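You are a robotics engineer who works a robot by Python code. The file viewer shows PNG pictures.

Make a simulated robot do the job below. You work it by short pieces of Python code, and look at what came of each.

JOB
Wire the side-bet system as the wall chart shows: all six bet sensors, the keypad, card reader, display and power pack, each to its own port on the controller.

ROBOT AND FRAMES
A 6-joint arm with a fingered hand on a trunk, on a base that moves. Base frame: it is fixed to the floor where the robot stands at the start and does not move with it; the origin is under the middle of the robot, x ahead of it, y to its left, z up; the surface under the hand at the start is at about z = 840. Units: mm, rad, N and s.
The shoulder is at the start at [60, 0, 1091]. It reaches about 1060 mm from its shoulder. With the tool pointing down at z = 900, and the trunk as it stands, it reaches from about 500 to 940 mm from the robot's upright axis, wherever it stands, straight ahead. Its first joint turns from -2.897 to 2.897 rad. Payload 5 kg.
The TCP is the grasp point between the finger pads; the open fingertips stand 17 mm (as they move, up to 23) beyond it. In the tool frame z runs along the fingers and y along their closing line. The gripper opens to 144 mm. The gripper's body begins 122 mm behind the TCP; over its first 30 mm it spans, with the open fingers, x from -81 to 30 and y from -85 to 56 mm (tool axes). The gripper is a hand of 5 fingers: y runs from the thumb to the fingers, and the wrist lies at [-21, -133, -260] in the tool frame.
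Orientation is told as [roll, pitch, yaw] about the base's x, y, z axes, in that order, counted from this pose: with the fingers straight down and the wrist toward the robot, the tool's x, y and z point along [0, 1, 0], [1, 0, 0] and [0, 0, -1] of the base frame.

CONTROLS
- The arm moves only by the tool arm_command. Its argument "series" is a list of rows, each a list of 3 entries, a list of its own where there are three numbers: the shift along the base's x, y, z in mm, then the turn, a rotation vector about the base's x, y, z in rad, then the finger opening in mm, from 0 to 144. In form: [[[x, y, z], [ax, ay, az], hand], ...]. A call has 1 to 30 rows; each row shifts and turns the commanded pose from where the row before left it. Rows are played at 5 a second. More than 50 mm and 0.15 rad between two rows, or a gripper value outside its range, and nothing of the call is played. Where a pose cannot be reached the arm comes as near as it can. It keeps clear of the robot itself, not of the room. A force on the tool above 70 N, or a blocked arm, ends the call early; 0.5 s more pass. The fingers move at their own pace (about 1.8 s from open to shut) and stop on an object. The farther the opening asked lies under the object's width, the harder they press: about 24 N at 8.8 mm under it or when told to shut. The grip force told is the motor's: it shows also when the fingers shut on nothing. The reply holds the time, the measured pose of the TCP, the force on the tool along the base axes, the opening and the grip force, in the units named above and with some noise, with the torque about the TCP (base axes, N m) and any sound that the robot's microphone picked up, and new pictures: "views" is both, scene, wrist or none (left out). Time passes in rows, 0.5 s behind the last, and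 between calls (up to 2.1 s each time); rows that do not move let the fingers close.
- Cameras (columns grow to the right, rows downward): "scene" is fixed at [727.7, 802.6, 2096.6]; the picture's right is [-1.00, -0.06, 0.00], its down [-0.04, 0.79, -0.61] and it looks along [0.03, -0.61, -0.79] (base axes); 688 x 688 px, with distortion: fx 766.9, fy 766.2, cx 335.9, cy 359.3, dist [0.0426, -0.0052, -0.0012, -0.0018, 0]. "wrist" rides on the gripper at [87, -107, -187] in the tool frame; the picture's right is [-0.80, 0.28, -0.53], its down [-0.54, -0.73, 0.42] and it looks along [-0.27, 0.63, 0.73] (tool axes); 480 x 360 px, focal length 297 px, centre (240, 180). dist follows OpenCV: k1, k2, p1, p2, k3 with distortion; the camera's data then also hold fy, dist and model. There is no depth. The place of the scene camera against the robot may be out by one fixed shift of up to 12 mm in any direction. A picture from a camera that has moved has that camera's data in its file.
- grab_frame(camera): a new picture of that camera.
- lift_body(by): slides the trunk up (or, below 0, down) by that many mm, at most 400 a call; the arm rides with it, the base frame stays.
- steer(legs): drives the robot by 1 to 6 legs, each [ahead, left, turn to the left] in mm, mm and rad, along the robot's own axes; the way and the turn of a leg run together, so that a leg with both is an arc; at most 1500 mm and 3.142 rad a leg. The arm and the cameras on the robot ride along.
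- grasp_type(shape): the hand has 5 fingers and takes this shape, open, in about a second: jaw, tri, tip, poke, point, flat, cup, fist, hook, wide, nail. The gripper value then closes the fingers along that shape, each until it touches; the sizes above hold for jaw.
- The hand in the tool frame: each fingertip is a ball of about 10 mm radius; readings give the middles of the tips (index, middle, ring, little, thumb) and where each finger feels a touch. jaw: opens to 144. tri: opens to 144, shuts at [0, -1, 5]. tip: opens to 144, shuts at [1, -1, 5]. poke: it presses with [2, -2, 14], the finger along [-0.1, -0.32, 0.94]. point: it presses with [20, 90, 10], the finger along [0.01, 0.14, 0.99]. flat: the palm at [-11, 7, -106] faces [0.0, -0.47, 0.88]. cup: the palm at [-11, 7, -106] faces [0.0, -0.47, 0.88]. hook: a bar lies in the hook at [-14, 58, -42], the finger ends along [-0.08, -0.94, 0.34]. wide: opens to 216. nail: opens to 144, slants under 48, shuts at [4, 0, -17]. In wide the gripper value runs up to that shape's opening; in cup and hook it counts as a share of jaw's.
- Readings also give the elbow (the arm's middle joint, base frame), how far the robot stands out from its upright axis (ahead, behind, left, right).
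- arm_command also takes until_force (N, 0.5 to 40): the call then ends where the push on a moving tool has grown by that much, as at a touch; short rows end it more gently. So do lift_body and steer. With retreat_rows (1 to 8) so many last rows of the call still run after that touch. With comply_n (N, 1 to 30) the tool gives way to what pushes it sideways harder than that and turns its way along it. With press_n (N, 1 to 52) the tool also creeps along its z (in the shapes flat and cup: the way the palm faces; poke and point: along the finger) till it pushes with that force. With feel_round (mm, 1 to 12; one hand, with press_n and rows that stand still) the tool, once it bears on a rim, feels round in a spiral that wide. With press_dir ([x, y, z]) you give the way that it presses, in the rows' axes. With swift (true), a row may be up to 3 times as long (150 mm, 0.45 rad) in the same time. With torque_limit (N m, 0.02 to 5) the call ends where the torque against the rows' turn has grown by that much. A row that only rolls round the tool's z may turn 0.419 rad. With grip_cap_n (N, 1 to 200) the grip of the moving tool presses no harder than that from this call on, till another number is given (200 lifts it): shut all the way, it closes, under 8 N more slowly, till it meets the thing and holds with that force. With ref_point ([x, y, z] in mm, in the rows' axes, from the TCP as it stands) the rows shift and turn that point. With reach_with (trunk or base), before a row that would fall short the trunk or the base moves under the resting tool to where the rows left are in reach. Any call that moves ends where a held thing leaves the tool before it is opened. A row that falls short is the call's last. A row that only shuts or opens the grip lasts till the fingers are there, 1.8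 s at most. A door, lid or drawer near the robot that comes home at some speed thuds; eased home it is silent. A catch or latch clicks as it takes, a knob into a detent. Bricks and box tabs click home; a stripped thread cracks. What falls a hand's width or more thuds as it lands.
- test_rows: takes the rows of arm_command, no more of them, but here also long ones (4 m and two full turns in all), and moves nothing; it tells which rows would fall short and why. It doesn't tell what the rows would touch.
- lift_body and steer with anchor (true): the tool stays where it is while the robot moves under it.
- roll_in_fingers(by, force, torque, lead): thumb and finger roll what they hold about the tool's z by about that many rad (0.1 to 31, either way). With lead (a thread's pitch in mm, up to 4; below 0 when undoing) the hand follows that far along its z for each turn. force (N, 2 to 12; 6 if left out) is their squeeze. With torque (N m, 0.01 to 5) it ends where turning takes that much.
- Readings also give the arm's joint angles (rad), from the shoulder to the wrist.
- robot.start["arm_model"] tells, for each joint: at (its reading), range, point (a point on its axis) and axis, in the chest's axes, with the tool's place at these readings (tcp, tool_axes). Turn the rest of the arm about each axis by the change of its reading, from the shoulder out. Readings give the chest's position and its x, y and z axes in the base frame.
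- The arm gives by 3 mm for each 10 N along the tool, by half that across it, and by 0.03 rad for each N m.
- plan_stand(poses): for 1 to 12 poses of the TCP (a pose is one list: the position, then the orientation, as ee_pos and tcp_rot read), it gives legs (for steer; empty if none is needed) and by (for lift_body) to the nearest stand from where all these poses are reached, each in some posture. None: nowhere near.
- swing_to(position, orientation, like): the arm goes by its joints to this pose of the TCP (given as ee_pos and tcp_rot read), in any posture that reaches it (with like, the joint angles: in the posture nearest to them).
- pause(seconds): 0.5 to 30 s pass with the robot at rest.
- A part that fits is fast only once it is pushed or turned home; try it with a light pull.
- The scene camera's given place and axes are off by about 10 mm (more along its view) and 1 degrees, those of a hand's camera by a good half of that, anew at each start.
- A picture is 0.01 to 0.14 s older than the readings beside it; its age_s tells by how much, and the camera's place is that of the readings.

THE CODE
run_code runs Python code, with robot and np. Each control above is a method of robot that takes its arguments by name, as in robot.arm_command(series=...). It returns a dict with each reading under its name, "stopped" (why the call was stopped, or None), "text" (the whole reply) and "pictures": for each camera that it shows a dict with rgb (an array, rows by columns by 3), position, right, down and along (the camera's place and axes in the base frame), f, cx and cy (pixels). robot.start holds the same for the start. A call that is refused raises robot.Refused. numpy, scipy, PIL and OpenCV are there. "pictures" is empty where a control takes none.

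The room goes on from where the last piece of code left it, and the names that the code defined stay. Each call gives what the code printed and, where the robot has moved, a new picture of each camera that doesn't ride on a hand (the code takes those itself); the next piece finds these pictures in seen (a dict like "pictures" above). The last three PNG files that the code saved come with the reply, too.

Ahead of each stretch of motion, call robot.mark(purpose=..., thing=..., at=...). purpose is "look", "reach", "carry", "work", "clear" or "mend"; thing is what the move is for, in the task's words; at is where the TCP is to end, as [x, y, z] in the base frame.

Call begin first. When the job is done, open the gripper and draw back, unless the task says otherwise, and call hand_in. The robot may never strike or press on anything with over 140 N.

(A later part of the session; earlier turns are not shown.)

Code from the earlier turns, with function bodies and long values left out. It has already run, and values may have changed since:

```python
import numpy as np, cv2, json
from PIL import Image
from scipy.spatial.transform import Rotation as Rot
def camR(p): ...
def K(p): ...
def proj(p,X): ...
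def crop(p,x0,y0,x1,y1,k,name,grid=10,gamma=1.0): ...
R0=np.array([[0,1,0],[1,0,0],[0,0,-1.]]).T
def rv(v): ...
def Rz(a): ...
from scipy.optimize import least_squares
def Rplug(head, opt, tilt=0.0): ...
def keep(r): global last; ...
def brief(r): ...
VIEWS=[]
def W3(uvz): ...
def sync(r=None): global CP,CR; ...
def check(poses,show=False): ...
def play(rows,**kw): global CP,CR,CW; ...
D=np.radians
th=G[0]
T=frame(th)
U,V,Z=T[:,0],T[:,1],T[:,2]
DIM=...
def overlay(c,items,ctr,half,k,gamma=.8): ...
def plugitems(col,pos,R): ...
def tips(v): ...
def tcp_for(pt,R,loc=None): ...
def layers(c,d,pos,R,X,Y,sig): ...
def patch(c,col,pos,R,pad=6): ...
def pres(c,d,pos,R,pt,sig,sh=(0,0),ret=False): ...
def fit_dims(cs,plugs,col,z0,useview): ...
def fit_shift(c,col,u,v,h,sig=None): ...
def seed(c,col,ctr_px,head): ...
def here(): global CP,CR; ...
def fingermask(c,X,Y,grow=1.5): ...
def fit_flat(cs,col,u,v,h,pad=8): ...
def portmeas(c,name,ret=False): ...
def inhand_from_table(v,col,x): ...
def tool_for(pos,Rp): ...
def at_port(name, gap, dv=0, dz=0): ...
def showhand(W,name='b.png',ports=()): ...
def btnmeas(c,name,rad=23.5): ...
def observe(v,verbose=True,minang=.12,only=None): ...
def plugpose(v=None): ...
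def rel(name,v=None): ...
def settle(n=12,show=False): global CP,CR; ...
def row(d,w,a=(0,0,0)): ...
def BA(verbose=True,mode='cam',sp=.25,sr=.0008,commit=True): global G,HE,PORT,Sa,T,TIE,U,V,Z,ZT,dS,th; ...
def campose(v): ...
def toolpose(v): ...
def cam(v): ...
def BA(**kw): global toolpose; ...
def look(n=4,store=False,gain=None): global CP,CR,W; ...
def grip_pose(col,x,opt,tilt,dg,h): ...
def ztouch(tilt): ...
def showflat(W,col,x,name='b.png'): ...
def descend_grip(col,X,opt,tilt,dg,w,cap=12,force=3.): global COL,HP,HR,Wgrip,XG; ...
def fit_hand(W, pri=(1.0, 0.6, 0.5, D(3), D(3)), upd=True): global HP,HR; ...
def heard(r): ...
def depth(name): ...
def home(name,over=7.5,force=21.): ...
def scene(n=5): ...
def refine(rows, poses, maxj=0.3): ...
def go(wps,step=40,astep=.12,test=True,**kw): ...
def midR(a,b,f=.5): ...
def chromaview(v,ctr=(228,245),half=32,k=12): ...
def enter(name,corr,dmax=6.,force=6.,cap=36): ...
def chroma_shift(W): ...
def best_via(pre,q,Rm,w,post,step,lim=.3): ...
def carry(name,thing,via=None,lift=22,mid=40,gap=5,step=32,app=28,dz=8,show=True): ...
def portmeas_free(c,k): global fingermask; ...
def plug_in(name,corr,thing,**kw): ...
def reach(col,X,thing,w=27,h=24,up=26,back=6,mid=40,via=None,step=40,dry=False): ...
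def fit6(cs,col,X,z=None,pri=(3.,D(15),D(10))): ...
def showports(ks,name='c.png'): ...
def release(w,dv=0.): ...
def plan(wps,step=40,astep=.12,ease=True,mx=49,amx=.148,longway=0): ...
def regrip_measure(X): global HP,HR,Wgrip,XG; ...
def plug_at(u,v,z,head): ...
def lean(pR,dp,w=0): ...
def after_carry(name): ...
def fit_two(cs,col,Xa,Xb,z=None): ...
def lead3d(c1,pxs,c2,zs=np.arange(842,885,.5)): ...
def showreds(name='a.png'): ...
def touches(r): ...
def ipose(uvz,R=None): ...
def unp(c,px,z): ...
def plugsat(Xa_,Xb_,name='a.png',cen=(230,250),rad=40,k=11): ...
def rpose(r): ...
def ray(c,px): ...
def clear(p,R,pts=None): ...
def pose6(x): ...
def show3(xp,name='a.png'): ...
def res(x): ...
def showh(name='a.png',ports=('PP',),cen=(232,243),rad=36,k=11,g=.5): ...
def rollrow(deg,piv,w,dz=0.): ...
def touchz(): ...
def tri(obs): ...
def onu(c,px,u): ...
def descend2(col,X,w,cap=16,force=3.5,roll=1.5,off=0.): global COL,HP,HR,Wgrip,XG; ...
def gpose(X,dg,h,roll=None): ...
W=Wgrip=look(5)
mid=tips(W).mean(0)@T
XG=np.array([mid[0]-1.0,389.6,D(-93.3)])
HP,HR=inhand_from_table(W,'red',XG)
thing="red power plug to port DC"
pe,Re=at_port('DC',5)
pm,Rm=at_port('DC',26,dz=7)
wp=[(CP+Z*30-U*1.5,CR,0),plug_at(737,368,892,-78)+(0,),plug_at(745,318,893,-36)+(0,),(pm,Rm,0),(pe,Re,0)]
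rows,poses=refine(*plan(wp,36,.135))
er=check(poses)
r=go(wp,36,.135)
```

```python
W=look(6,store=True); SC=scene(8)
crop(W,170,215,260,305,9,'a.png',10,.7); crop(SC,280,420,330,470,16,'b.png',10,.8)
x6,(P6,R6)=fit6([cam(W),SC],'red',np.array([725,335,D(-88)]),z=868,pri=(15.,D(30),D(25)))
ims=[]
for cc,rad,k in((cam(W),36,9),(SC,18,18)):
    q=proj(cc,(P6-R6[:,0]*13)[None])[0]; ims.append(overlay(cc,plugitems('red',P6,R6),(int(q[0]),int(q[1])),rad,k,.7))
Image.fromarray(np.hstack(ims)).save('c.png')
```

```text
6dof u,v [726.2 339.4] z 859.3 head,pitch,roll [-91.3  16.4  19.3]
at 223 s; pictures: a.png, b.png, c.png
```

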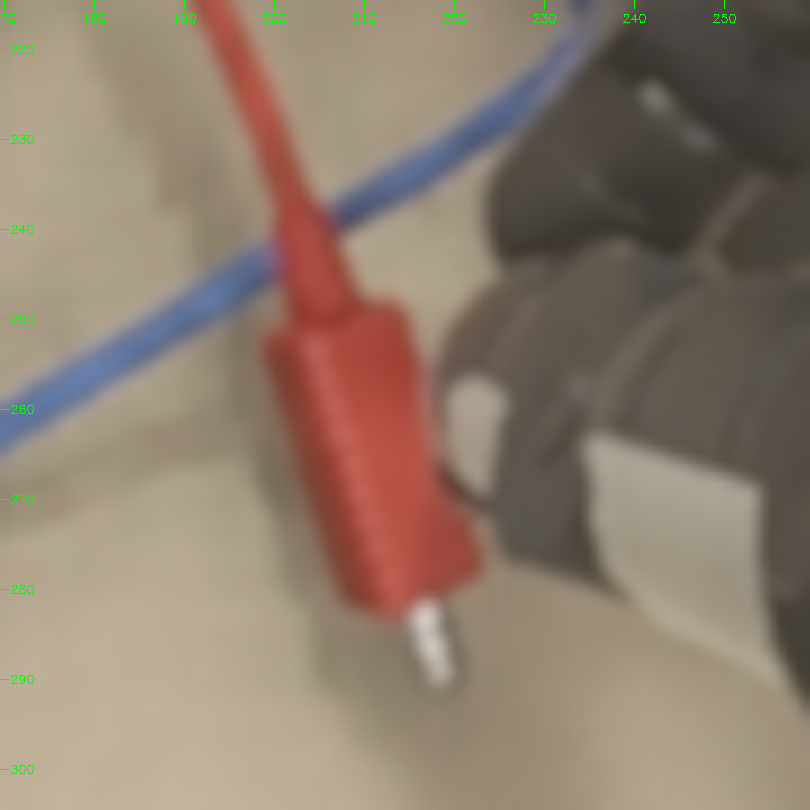

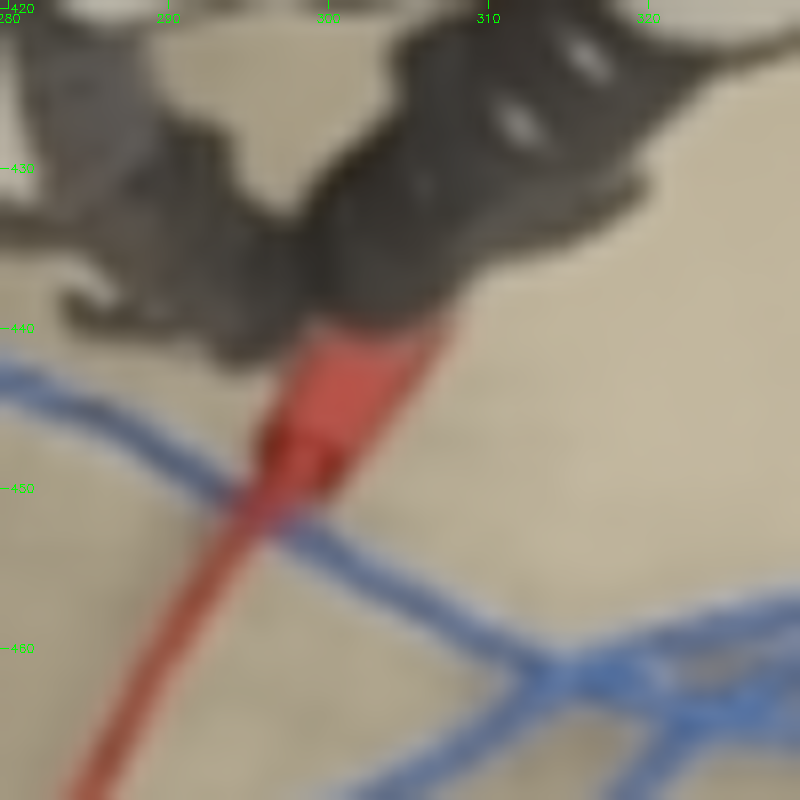

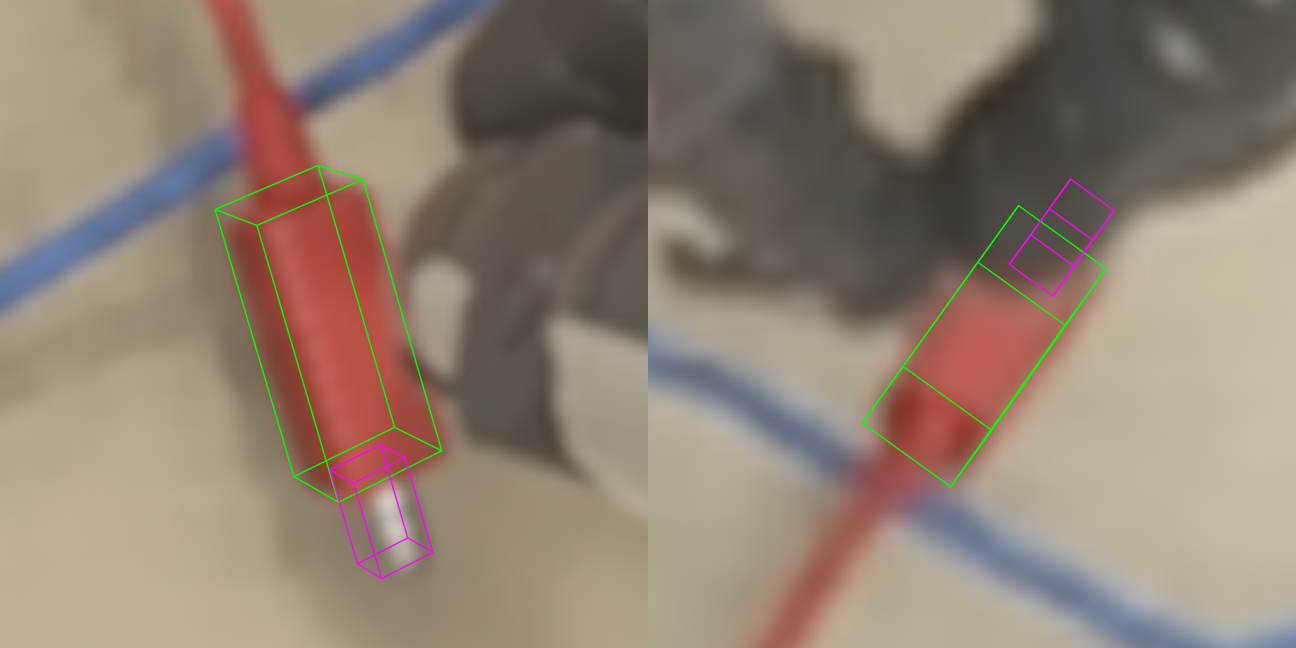

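```python
xq=np.array([726.3,338.6,859.3,D(-91.3),D(16),D(15)]); Pq,Rq=pose6(xq)
TL=D(12); DG=16
Rg=Rq@rv([0,-TL,0])@Rz(np.pi/2)@R0; pg=tcp_for(Pq-Rq[:,0]*DG+Rq[:,2]*.5,Rg)
robot.mark(purpose="mend",thing="red power plug hanging over seat 3's lead",at=pg.round().tolist())
look(1,gain=1.)
wp=[(pg+Rq[:,2]*24+Rq[:,0]*1,Rg,19),(pg,Rg,19)]
rows,poses=refine(*plan(wp,16,.12)); er=check(poses); print(len(rows),er,min(clear(*x)[0] for x in poses))
r=go(wp,16,.12); print(r.get('touch'))
W=look(5,store=True); print('err',((toolpose(W)[0]-CP)@T).round(1),(tips(W)@T).round(1)); SC=scene(6)
def show2(P6,R6,col='red',name='a.png',extra=[]):
    ims=[]
    for cc,rad,k in((cam(W),36,10),(SC,18,20)):
        q=proj(cc,(P6-R6[:,0]*13)[None])[0]; ims.append(overlay(cc,plugitems(col,P6,R6)+extra,(int(q[0]),int(q[1])),rad,k,.7))
    Image.fromarray(np.hstack(ims)).save(name)
show2(Pq,Rq,extra=[('ball',np.r_[t,8.],(0,255,255)) for t in tips(W)])
```

```text
11 (np.float64(9.688787103278477e-05), np.float64(0.23394865923685637), array([-0.026, -0.015,  0.   ,  2.105, -0.247,  0.178,  0.279])) 23.3
t 225.7 uvz [726.4 354.7 868.2] rot [0.074, -0.25, -0.454] F(uvz) [ 0.3 -0.4  0.2] w 17.3 g 0.0 stop None
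None
err [-0.3  1.  -0. ] [[745.9 353.9 867.7]
 [706.7 356.4 859.9]]
at 226 s; pictures: scene, a.png
```

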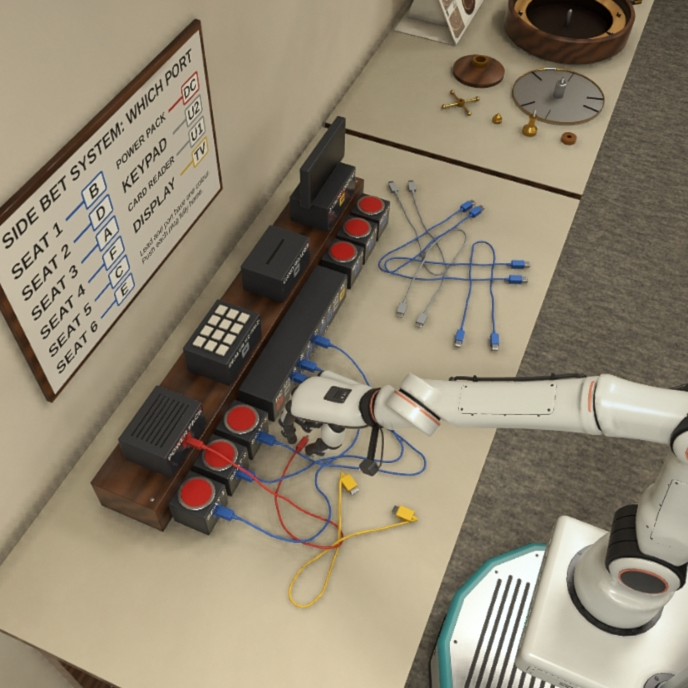

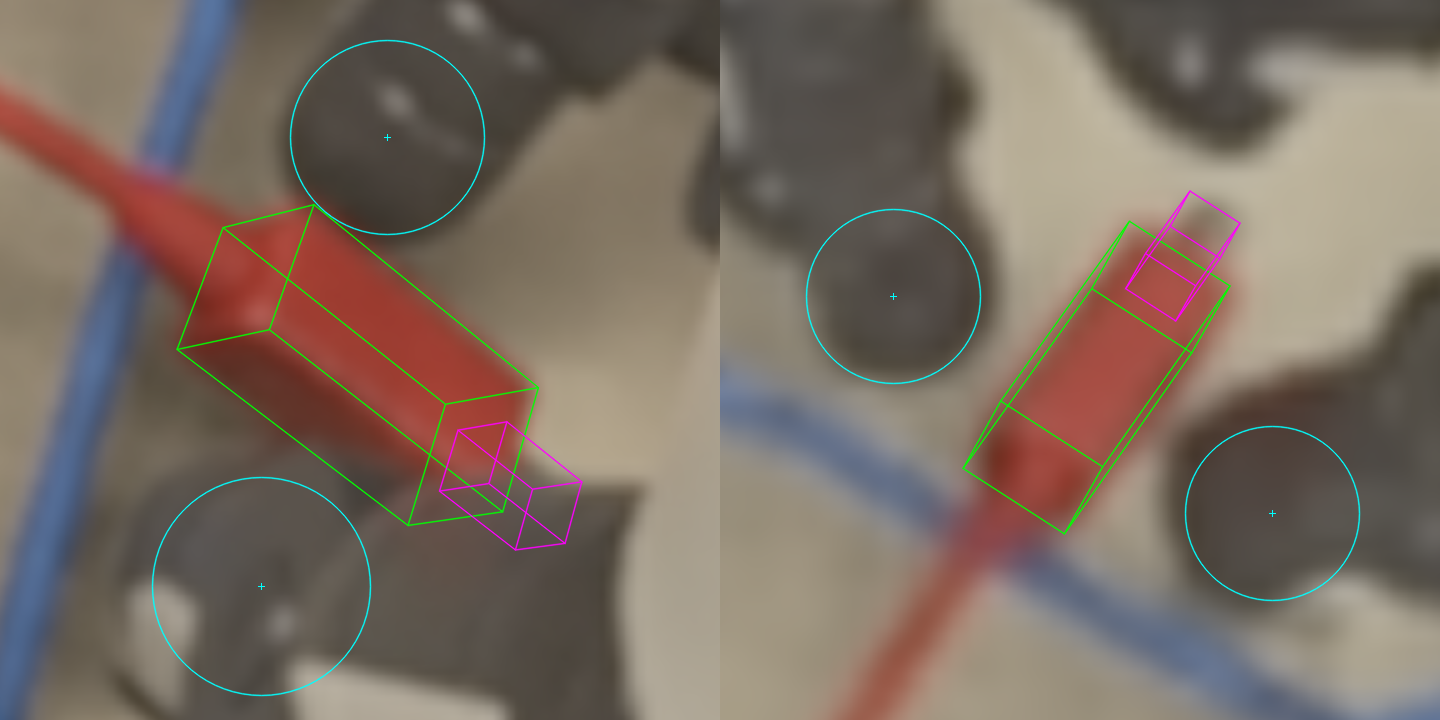

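```python
def fitfree(cs,col,x,pri=(8.,D(25),D(20)),pad=4):
    d=DIM[col]; x0=np.array(x,float); x=x0.copy()
    for it in range(2):
        pts=[patch(c,col,*pose6(x),pad) for c in cs]
        s=least_squares(lambda x:np.r_[np.concatenate([pres(c,d,*pose6(x),pt,1.0 if 'dist' in c else 1.45) for c,pt in zip(cs,pts)]),.15*(x[:3]-x0[:3])/pri[0],.15*(x[3:5]-x0[3:5])/pri[1],.15*(x[5]-x0[5])/pri[2]],x,x_scale=[1,1,1,.03,.03,.05],loss='soft_l1',f_scale=.1); x=s.x
    print('fit',x[:3].round(1),'head,pitch,roll',np.degrees(x[3:]).round(1)); return x
xq=fitfree([cam(W),SC],'red',xq)
r=play([row([0,0,0],0)],grip_cap_n=16); brief(r); print(r.get('touch'),r['fingertips'])
Wgrip=W=look(5,gain=1.); SC=scene(5); print(touchz())
xq2=fitfree([cam(W),SC],'red',xq,pri=(2.,D(6),D(5))); Pq,Rq=pose6(xq2); show2(Pq,Rq)
p,R=toolpose(W); HP=R.T@(Pq-p); HR=R.T@Rq; COL='red'; print(HP,np.degrees(Rot.from_matrix(HR.T@(Rplug(0,'B',TL).T@Rz(th))).as_rotvec()))
```

```text
fit [724.  340.2 862.6] head,pitch,roll [-95.7   9.8   9.9]
t 227.0 uvz [725.9 354.5 868.5] rot [0.074, -0.25, -0.454] F(uvz) [-1.   0.5 -0.8] w 7.0 g 15.8 stop None
[[0.6, 4.3, 5.4], None, None, None, [-0.7, -7.1, 4.3]] [[1.3, 12.0, 5.8], [-12.2, -5.0, -76.0], [-35.2, -10.0, -85.3], [-50.7, -10.1, -95.2], [-0.1, -15.1, 3.8]]
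[array([731.1, 354.4, 865.2]), array([719.7, 354.1, 863.4])]
fit [723.1 340.1 864.7] head,pitch,roll [-94.5   7.2 -39.2]
[-14.271  -2.201   3.191] [53.294  7.974  4.828]
at 227 s; pictures: scene, a.png
```

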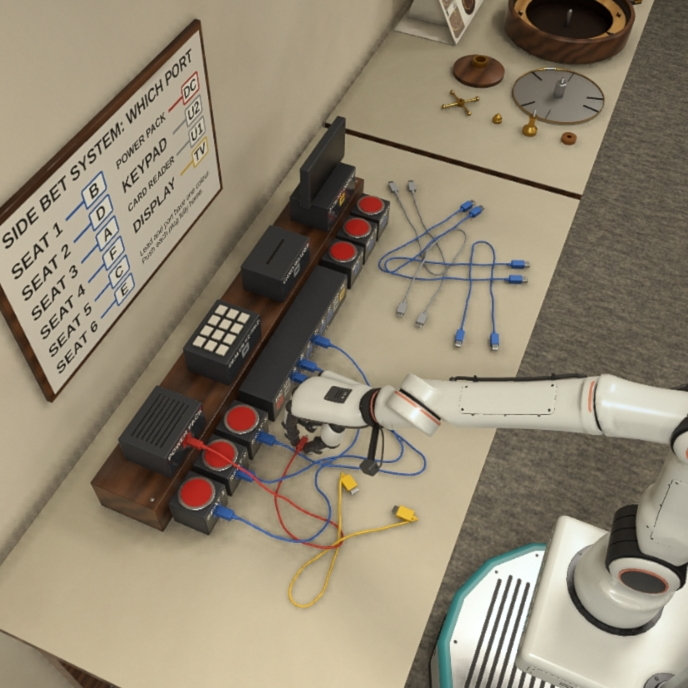

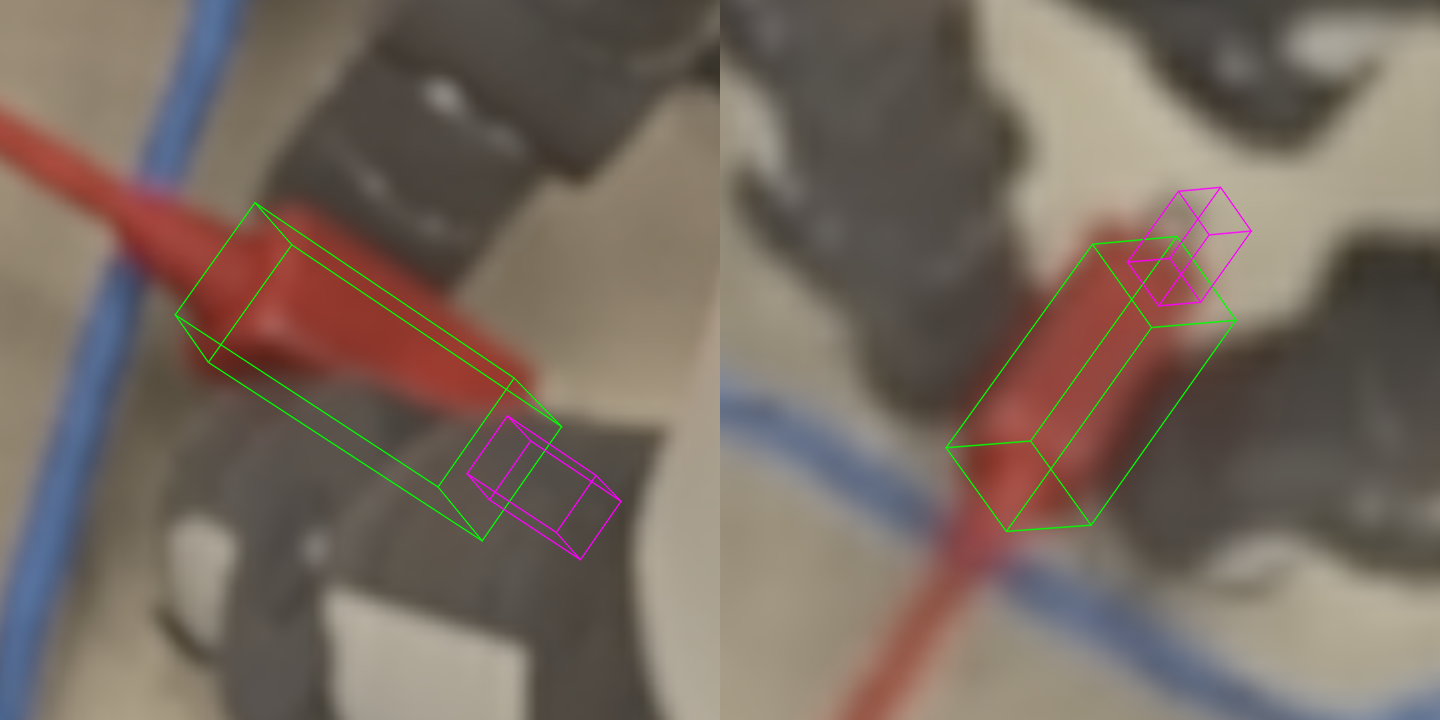

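```python
crop(W,205,215,275,265,14,'a.png',5,.6); crop(SC,290,428,316,456,30,'b.png',2,.7)
```

```text
at 227 s; pictures: a.png, b.png
```

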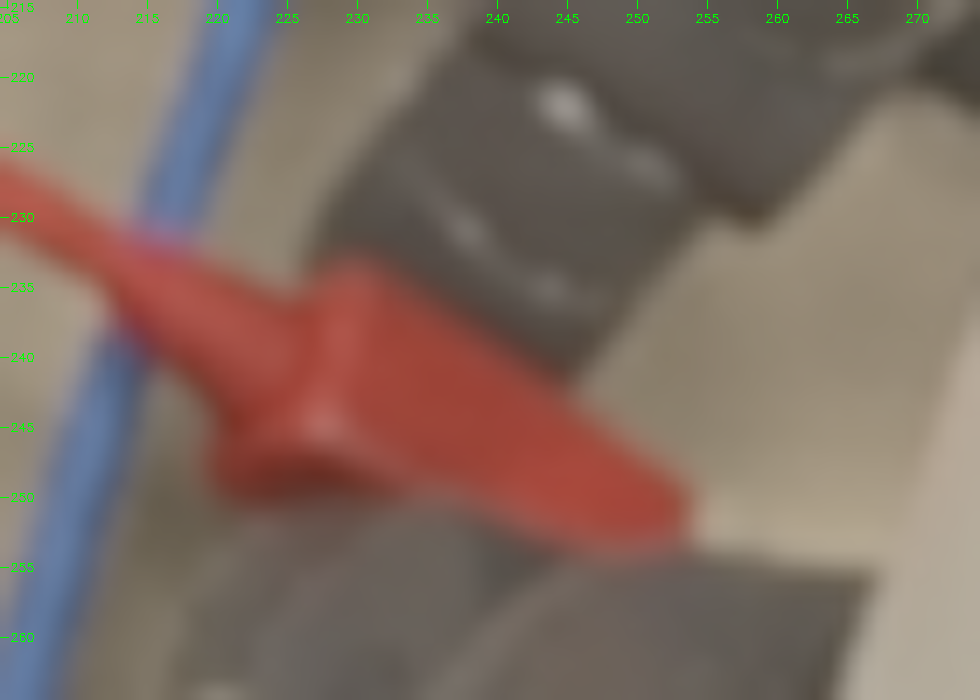

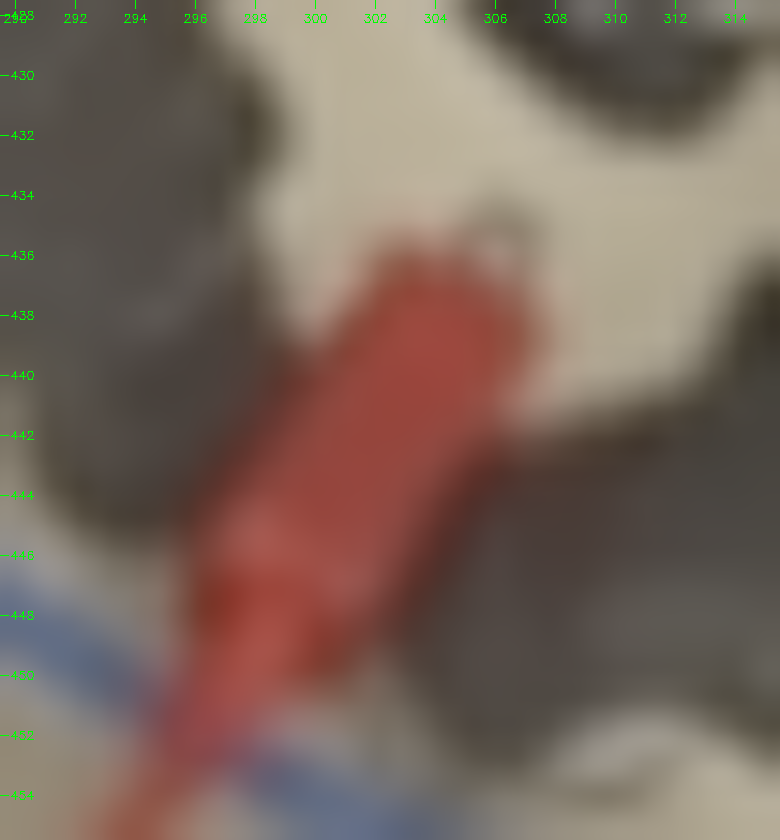

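```python
L_,h_=27.3,5.5
cor={'trl':(-L_,h_,h_),'trr':(-L_,-h_,h_),'tfl':(0,h_,h_),'tfr':(0,-h_,h_),'bfr':(0,-h_,-h_),'brr':(-L_,-h_,-h_),'tip':(9.,0,0),'sre':(-L_-11,0,0)}
cw=cam(W)
obs=[(cw,'trl',(230.3,232.2)),(cw,'trr',(227.2,244.6)),(cw,'tfl',(254.6,249.3)),(cw,'brr',(218.7,248.6)),(cw,'sre',(213.5,234.6)),
 (SC,'trl',(297.3,444.7)),(SC,'trr',(302.0,447.6)),(SC,'tfl',(302.6,435.3)),(SC,'tfr',(307.7,438.3)),(SC,'tip',(306.7,434.6)),(SC,'sre',(295.6,452.3))]
tb=tips(W)
def res(x):
    P,R=pose6(x); o=[proj(cc,(P+R@np.array(cor[k],float))[None])[0]-np.array(px)-(x[6:8] if cc is SC else 0) for cc,k,px in obs]
    return np.r_[np.concatenate(o),x[6:8]/.7,((tb[0]-P)@R[:,1]-12.9)/.8,((tb[1]-P)@R[:,1]+14.1)/.8]
s=least_squares(res,np.r_[xq,0,0],x_scale=[1,1,1,.03,.03,.05,1,1]); xq2=s.x[:6]; print(xq2[:3].round(1),np.degrees(xq2[3:]).round(1),s.x[6:].round(1),s.fun.round(1))
Pq,Rq=pose6(xq2); show2(Pq,Rq)
p,R=toolpose(W); HP=R.T@(Pq-p); HR=R.T@Rq; print(HP,np.degrees(Rot.from_matrix(HR.T@(Rplug(0,'B',TL).T@Rz(th))).as_rotvec()),'balls in plug frame',((tb-Pq)@Rq).round(1))
```

```text
[726.2 339.4 861.6] [-88.8  12.5   8.6] [-0.2  0.3] [ 0.1  0.3  0.5  0.4  0.4 -0.1 -0.7  0.5 -0.1 -0.9 -0.8  0.5 -0.1  0.2 -0.1 -0.1  0.2 -0.6 -0.2  0.5  0.5  0.1 -0.3  0.4  0.1 -0.2]
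[-14.968   0.098   6.864] [ 6.868  2.565 -3.235] balls in plug frame [[-15.5  12.9  -0.1]
 [-16.  -14.2  -1.2]]
at 227 s; pictures: a.png
```

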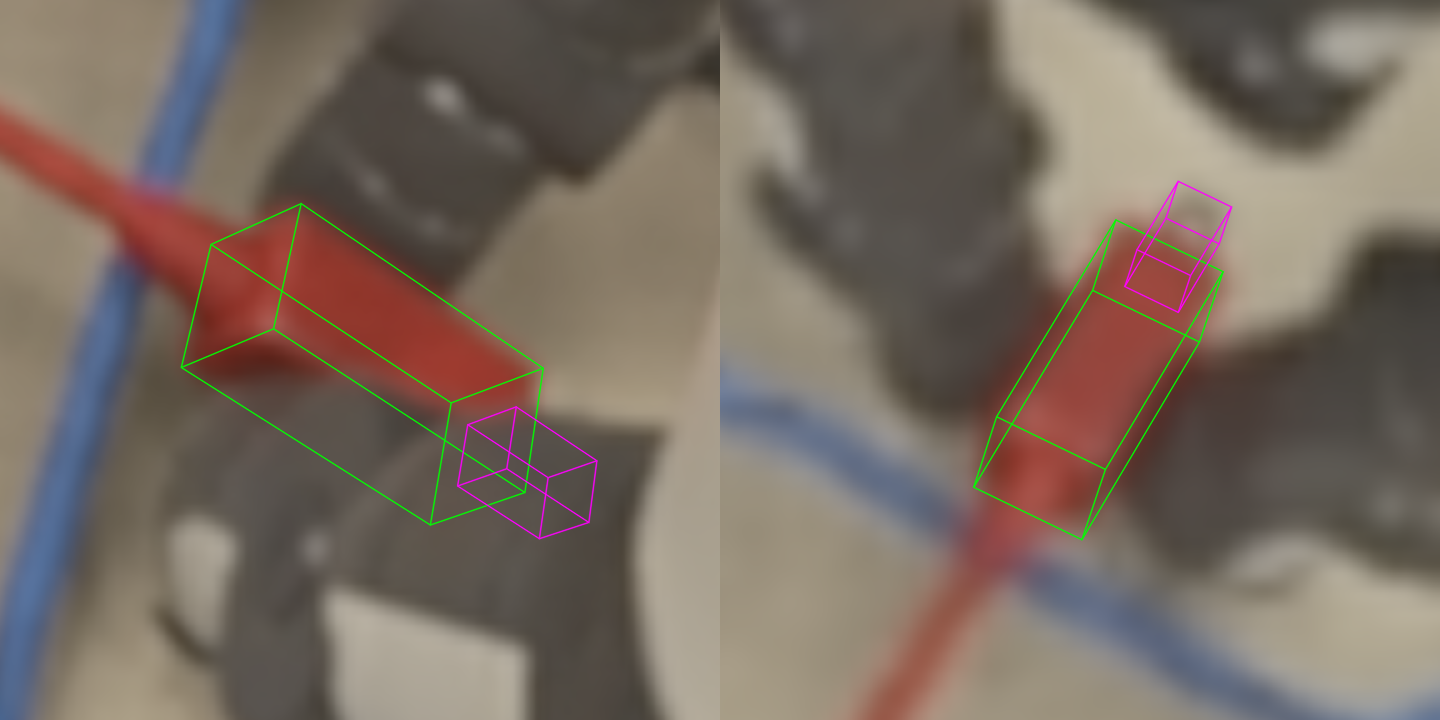

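```python
pe,Re=at_port('DC',5); pm,Rm=at_port('DC',22,dz=4)
R1=Rz(th+D(-62))@rv([0,D(7),0])@rv([D(4),0,0])
wp=[tool_for(W3([737,318,879]),R1)+(0,),(pm,Rm,0),(pe,Re,0)]
rows,poses=refine(*plan(wp,30,.135)); er=check(poses,True); print(len(rows),er[:2],min(clear(*x)[0] for x in poses),clear(*at_port('DC',-10)))
robot.mark(purpose="carry",thing=thing,at=at_port('DC',-9)[0].round().tolist())
r=go(wp,30,.135); print(r.get('touch'),r['fingertips'])
look(5,store=True); print('err',((toolpose(W)[0]-CP)@T).round(1)); e=rel('DC',W); observe(W); print(chroma_shift(W))
showh(ports=('DC',),cen=(238,245)); crop(W,0,0,480,360,3,'b.png',20,.7)
```

```text
[[-0.02 -0.01  2.09 -0.13  0.2   0.13]
 [-0.01 -0.01  2.09  0.02  0.21 -0.06]
 [ 0.02 -0.01  2.07  0.25  0.25 -0.36]
 [ 0.04  0.    2.05  0.39  0.3  -0.59]
 [ 0.06  0.01  2.03  0.49  0.35 -0.76]
 [ 0.08  0.02  2.    0.55  0.41 -0.9 ]
 [ 0.12  0.05  1.96  0.61  0.52 -1.12]
 [ 0.16  0.08  1.91  0.64  0.63 -1.31]
 [ 0.19  0.12  1.86  0.65  0.75 -1.5 ]
 [ 0.22  0.17  1.8   0.64  0.89 -1.67]
 [ 0.24  0.22  1.73  0.6   1.04 -1.84]
 [ 0.26  0.28  1.64  0.54  1.18 -2.  ]
 [ 0.28  0.34  1.56  0.48  1.32 -2.14]
 [ 0.29  0.4   1.47  0.41  1.45 -2.27]
 [ 0.29  0.46  1.39  0.35  1.57 -2.38]
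 [ 0.29  0.51  1.32  0.3   1.66 -2.47]
 [ 0.3   0.54  1.27  0.26  1.72 -2.53]
 [ 0.3   0.57  1.22  0.24  1.75 -2.54]
 [ 0.29  0.62  1.16  0.24  1.76 -2.53]]
19 (np.float64(9.715492947027207e-05), np.float64(0.3042314967564959)) 11.7 (np.float64(3.2), 'low', 0)
t 231.4 uvz [770.1 292.6 877.1] rot [-0.159, -0.12, 1.155] F(uvz) [-0.   0.1 -1.3] w 6.6 g 15.9 stop None
[[1.3, 5.3, 5.1], None, None, None, [1.3, -6.9, 4.4]] [[1.3, 12.6, 6.4], [-12.1, -3.1, -82.8], [-36.1, -5.8, -93.6], [-51.7, -6.8, -99.6], [-0.1, -15.1, 3.8]]
err [-0.2 -1.1 -0.7]
tip-port uvz [-5.25 -1.16 -0.76] roll,pitch,yaw [ 0.07  0.07 -0.06]

[array([ 0.2, -0.1]), array([-1., -0.])]
at 232 s; pictures: scene, a.png, b.png
```

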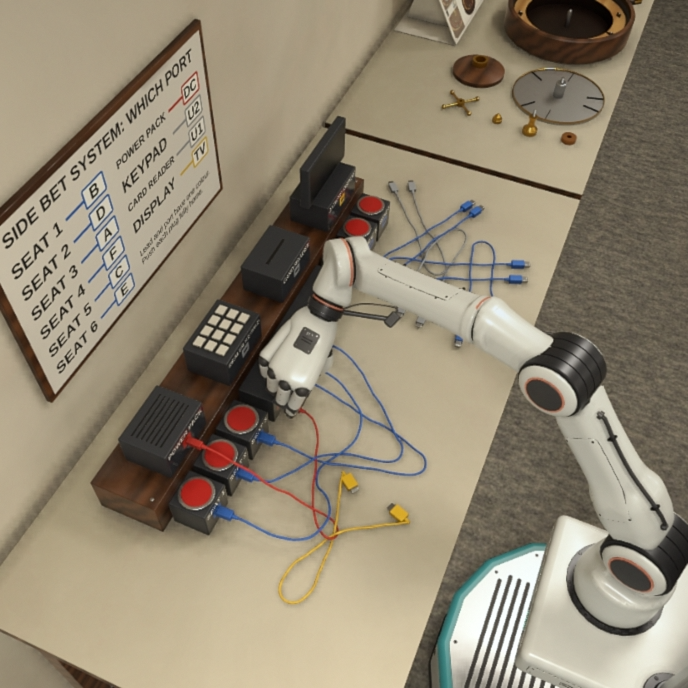

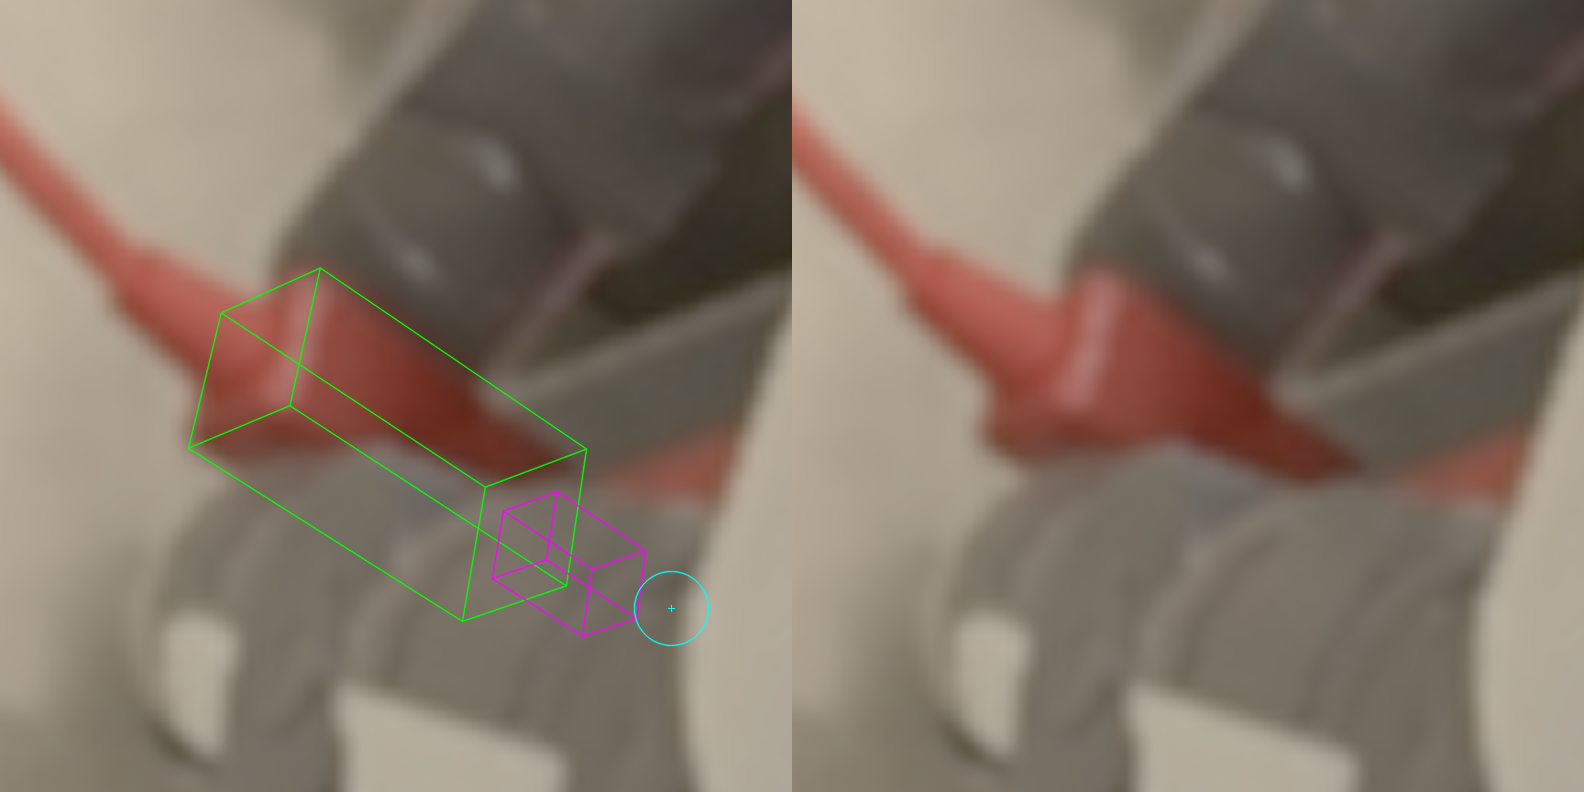

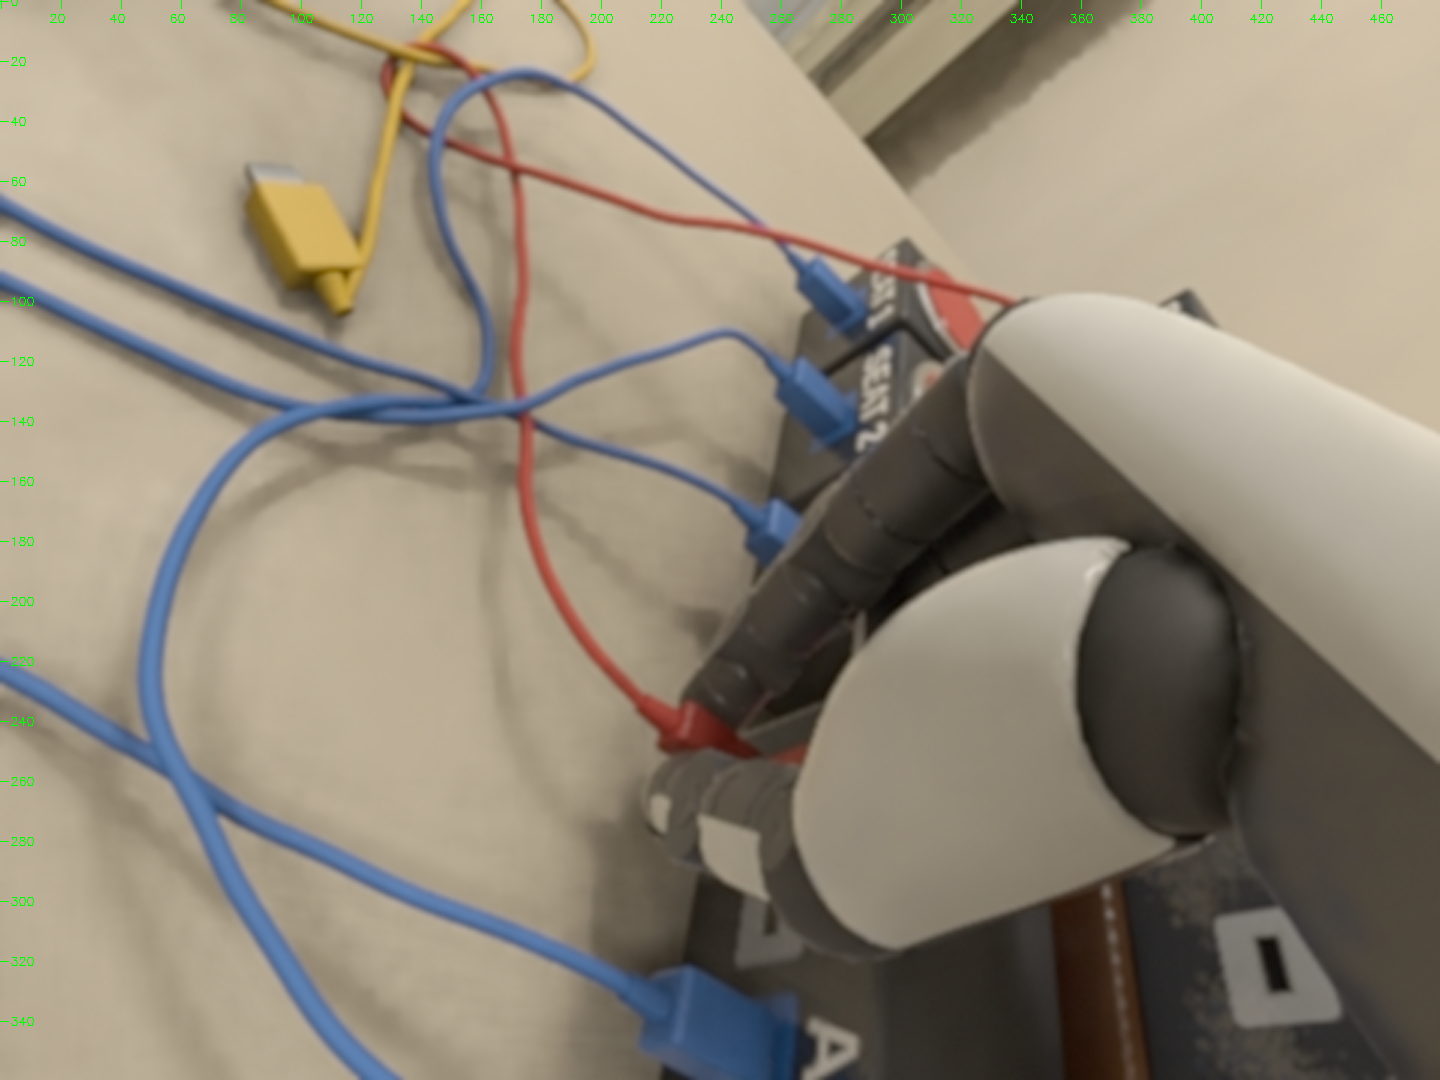

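```python
def adjust(yaw=0.,pitch=0.,dx=0.,dy=0.,dz=0.,dg=None):
    global HP,HR
    g=HP-HR[:,0]*(DG if dg is None else dg); HR2=HR@Rz(D(yaw))@rv([0,D(pitch),0]); HP=g+HR2[:,0]*(DG if dg is None else dg)+HR@np.array([dx,dy,dz]); HR=HR2
def enter2(name,dmax=5.5,force=6.,cap=22,gain=.85,gap=2.5):
    # first row: line the plug up (place and turn) just before the port, then ease it in
    p,R=toolpose(W); pt,Rt=at_port(name,gap)
    d=pt-p; d=d-(1-gain)*((d@V)*V+d[2]*Z); a=Rot.from_matrix(Rt@R.T).as_rotvec()
    n=dmax+gap; k=int(np.ceil(n/3))
    rows=[[d.tolist(),a.tolist(),0.]]+[row([n/k,0,0],0)]*k
    r=play(rows,until_force=force,grip_cap_n=cap); brief(r); look(3,gain=1.); e=depth(name); print('depth',e.round(1),heard(r),r.get('touch')); return r,e
adjust(yaw=-3,pitch=1.3); rel('DC',W)
robot.mark(purpose="work",thing=thing,at=at_port('DC',-9.5)[0].round().tolist())
r,e=enter2('DC'); showh(ports=('DC',),cen=(238,245))
```

```text
tip-port uvz [-5.29 -2.49 -1.34] roll,pitch,yaw [ 0.1   1.37 -3.06]
t 233.2 uvz [778.1 293.8 877.8] rot [-0.176, -0.122, 1.214] F(uvz) [-4.8 -1.8  0.1] w 6.1 g 22.1 stop None
depth [3.8 0.1 0.2] [] [[3.7, 5.5, 6.0], None, None, None, [1.9, -7.6, 5.0]]
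at 233 s; pictures: scene, a.png
```

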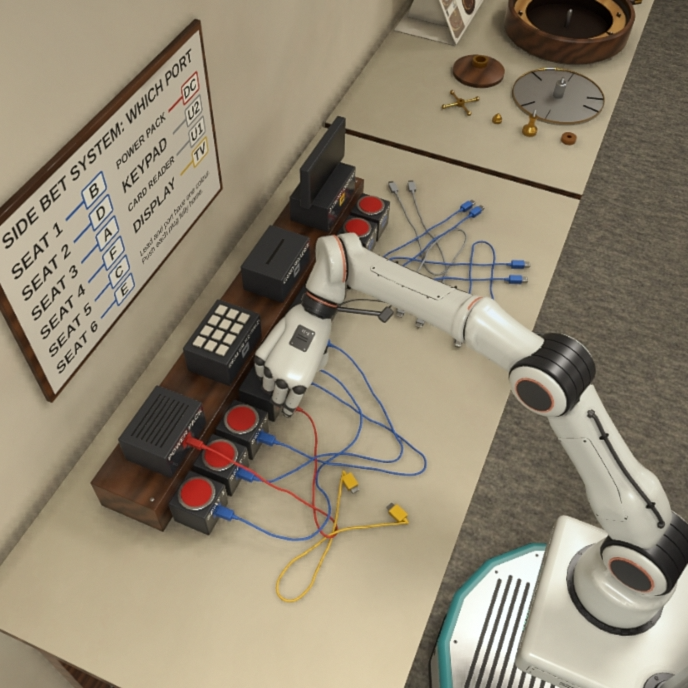

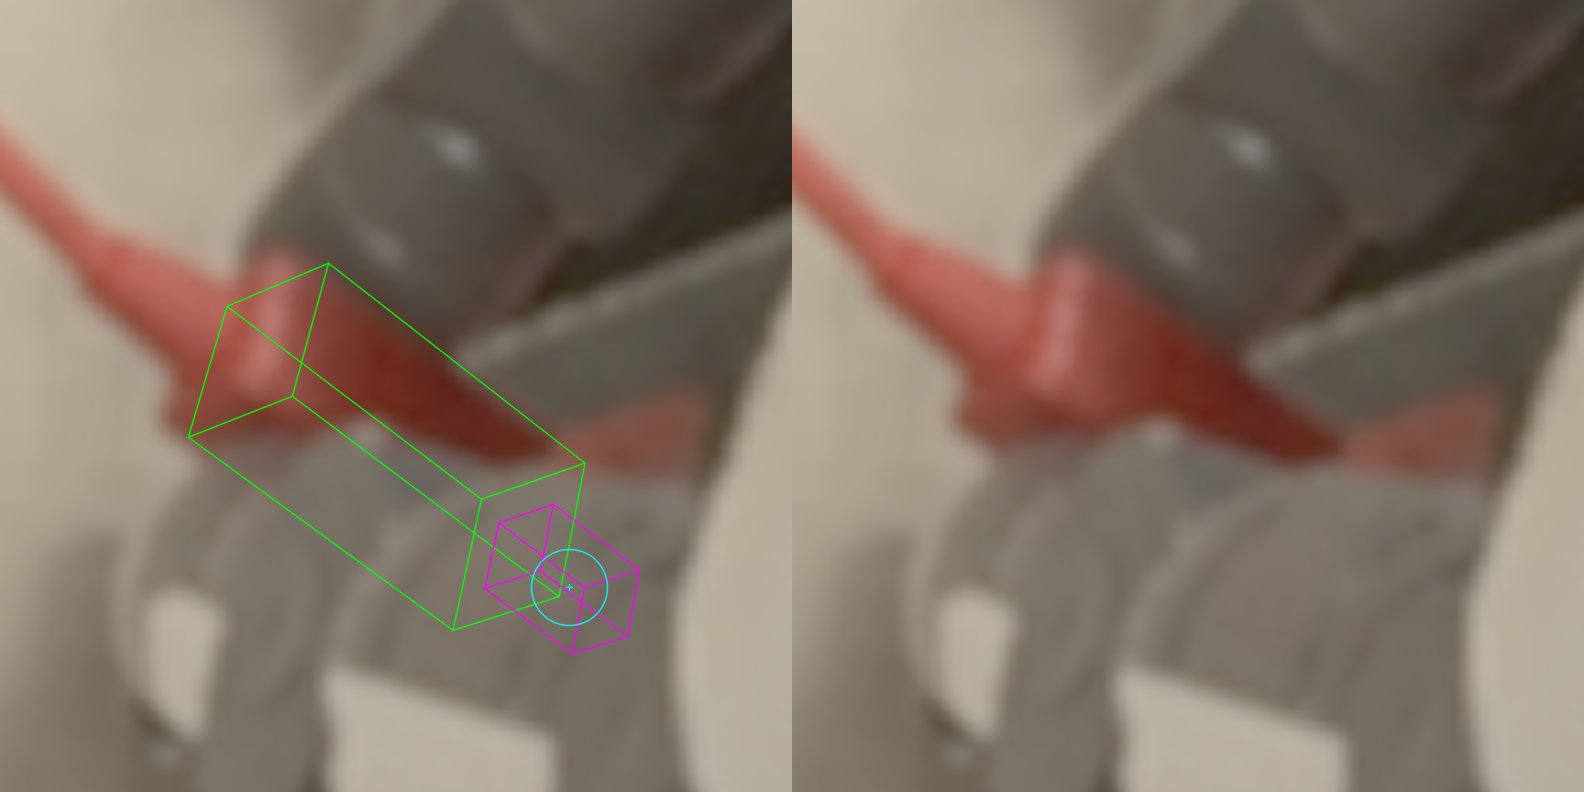

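```python
r=play([row([0,-1.3,0],0),row([0,0,0],0),row([0,0,0],0)]); brief(r); print([l for l in r['text'].split('\n') if 'mean force' in l], (np.array(r['mean force'])@T).round(2) if 'mean force' in r else '')
look(4); print(depth('DC').round(1),r.get('touch'),r['fingertips']); showh(ports=('DC',),cen=(238,245))
```

```text
t 233.8 uvz [779.7 292.7 877.2] rot [-0.178, -0.124, 1.214] F(uvz) [-5.5  0.7  0.1] w 6.1 g 21.9 stop None
['mean force: [-3.74, 1.57, 0.18]'] [-4.05  0.17  0.18]
[ 5.4 -2.2 -0.2] [[3.9, 5.1, 5.7], None, None, None, [3.0, -7.6, 5.5]] [[4.0, 12.1, 6.0], [-12.1, -3.1, -82.8], [-36.1, -5.8, -93.6], [-51.7, -6.8, -99.6], [2.2, -15.2, 4.1]]
at 234 s; pictures: scene, a.png
```

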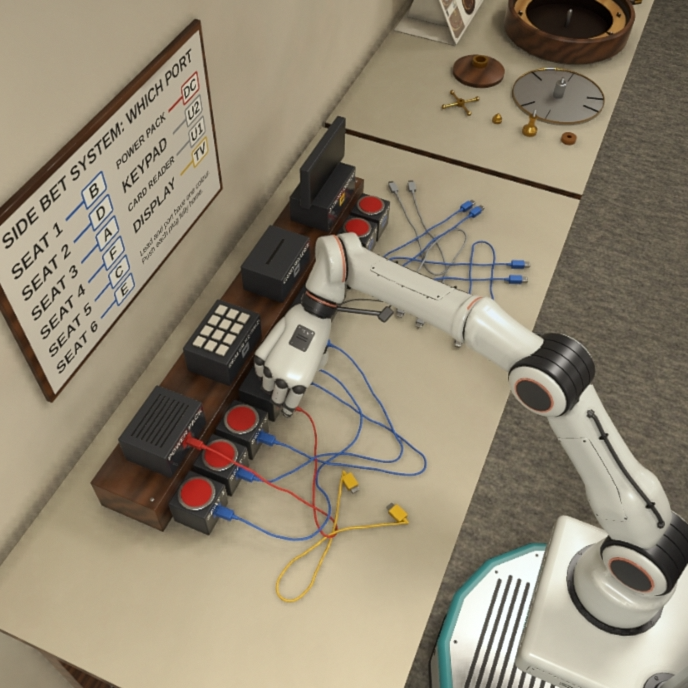

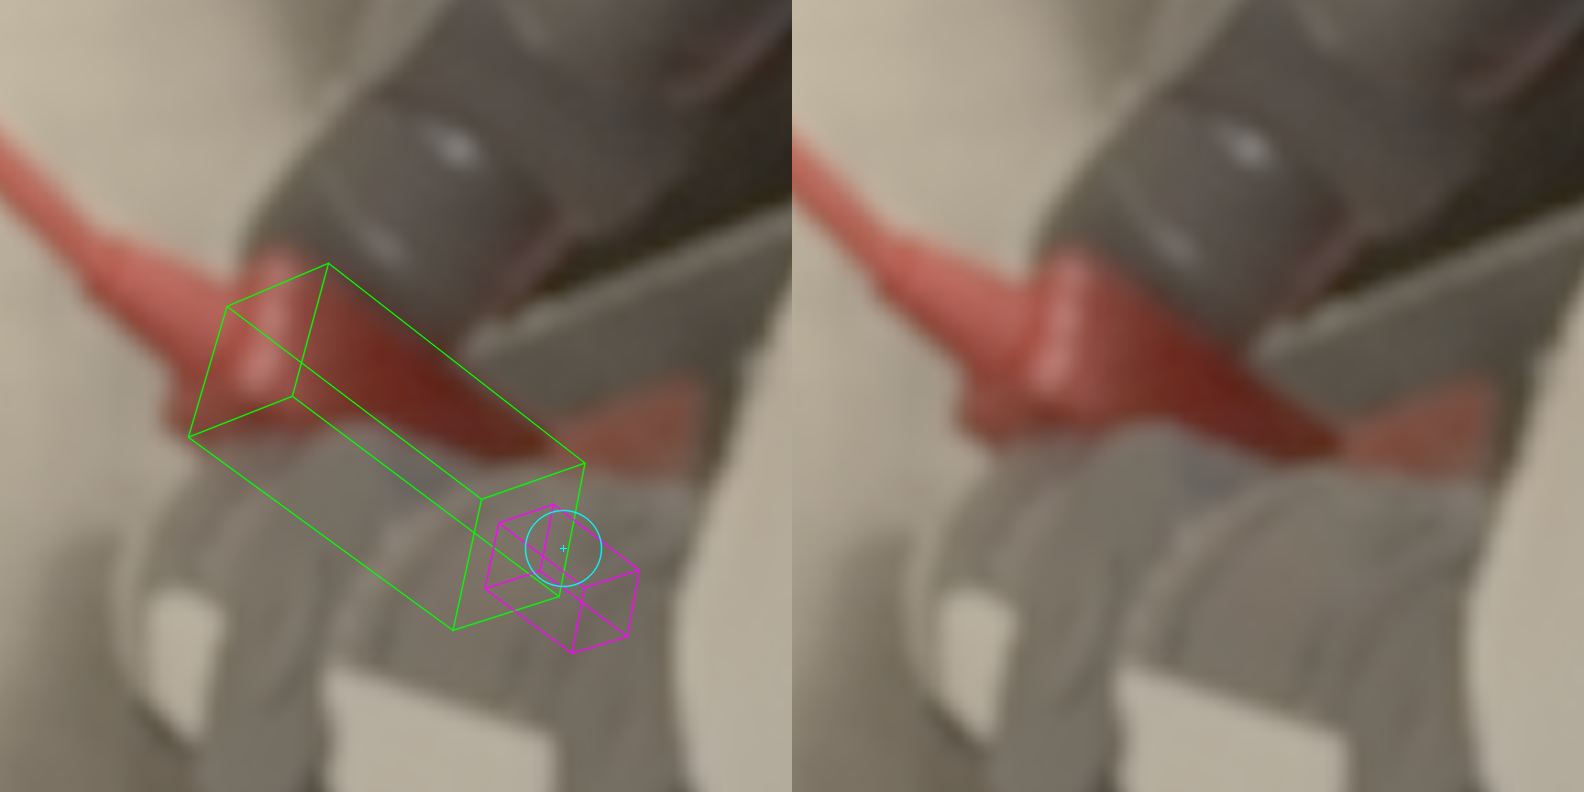

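```python
def portloop(k,hw=12.75,hh=12,col=(255,255,0)): return ('loop',np.array([PORT[k]+a*V*hw+b*Z*hh for a,b in((-1,-1),(1,-1),(1,1),(-1,1))]),col)
c=cam(W); Pn,Rn=plugpose(W); Pn=Pn-Rn[:,0]*3
it=[portloop(k) for k in('DC','U1','A')]+plugitems('red',Pn,Rn)+[('ball',np.r_[PORT['DC'],2.8],(0,255,255))]
Image.fromarray(np.hstack([overlay(c,it,(250,252),28,14,.55),overlay(c,it,(248,318),28,14,.55)])).save('a.png')
for vv in VIEWS[-8:]:
    m=portmeas(cam(vv),'DC') if (PORT['DC']-cam(vv)['position'])@camR(cam(vv))[2]>60 else None
    if m is not None: print(m[1].round(1),round(m[2],2),onu(cam(vv),np.ravel(m[0]),799.6))
```

```text
at 234 s; pictures: a.png
```

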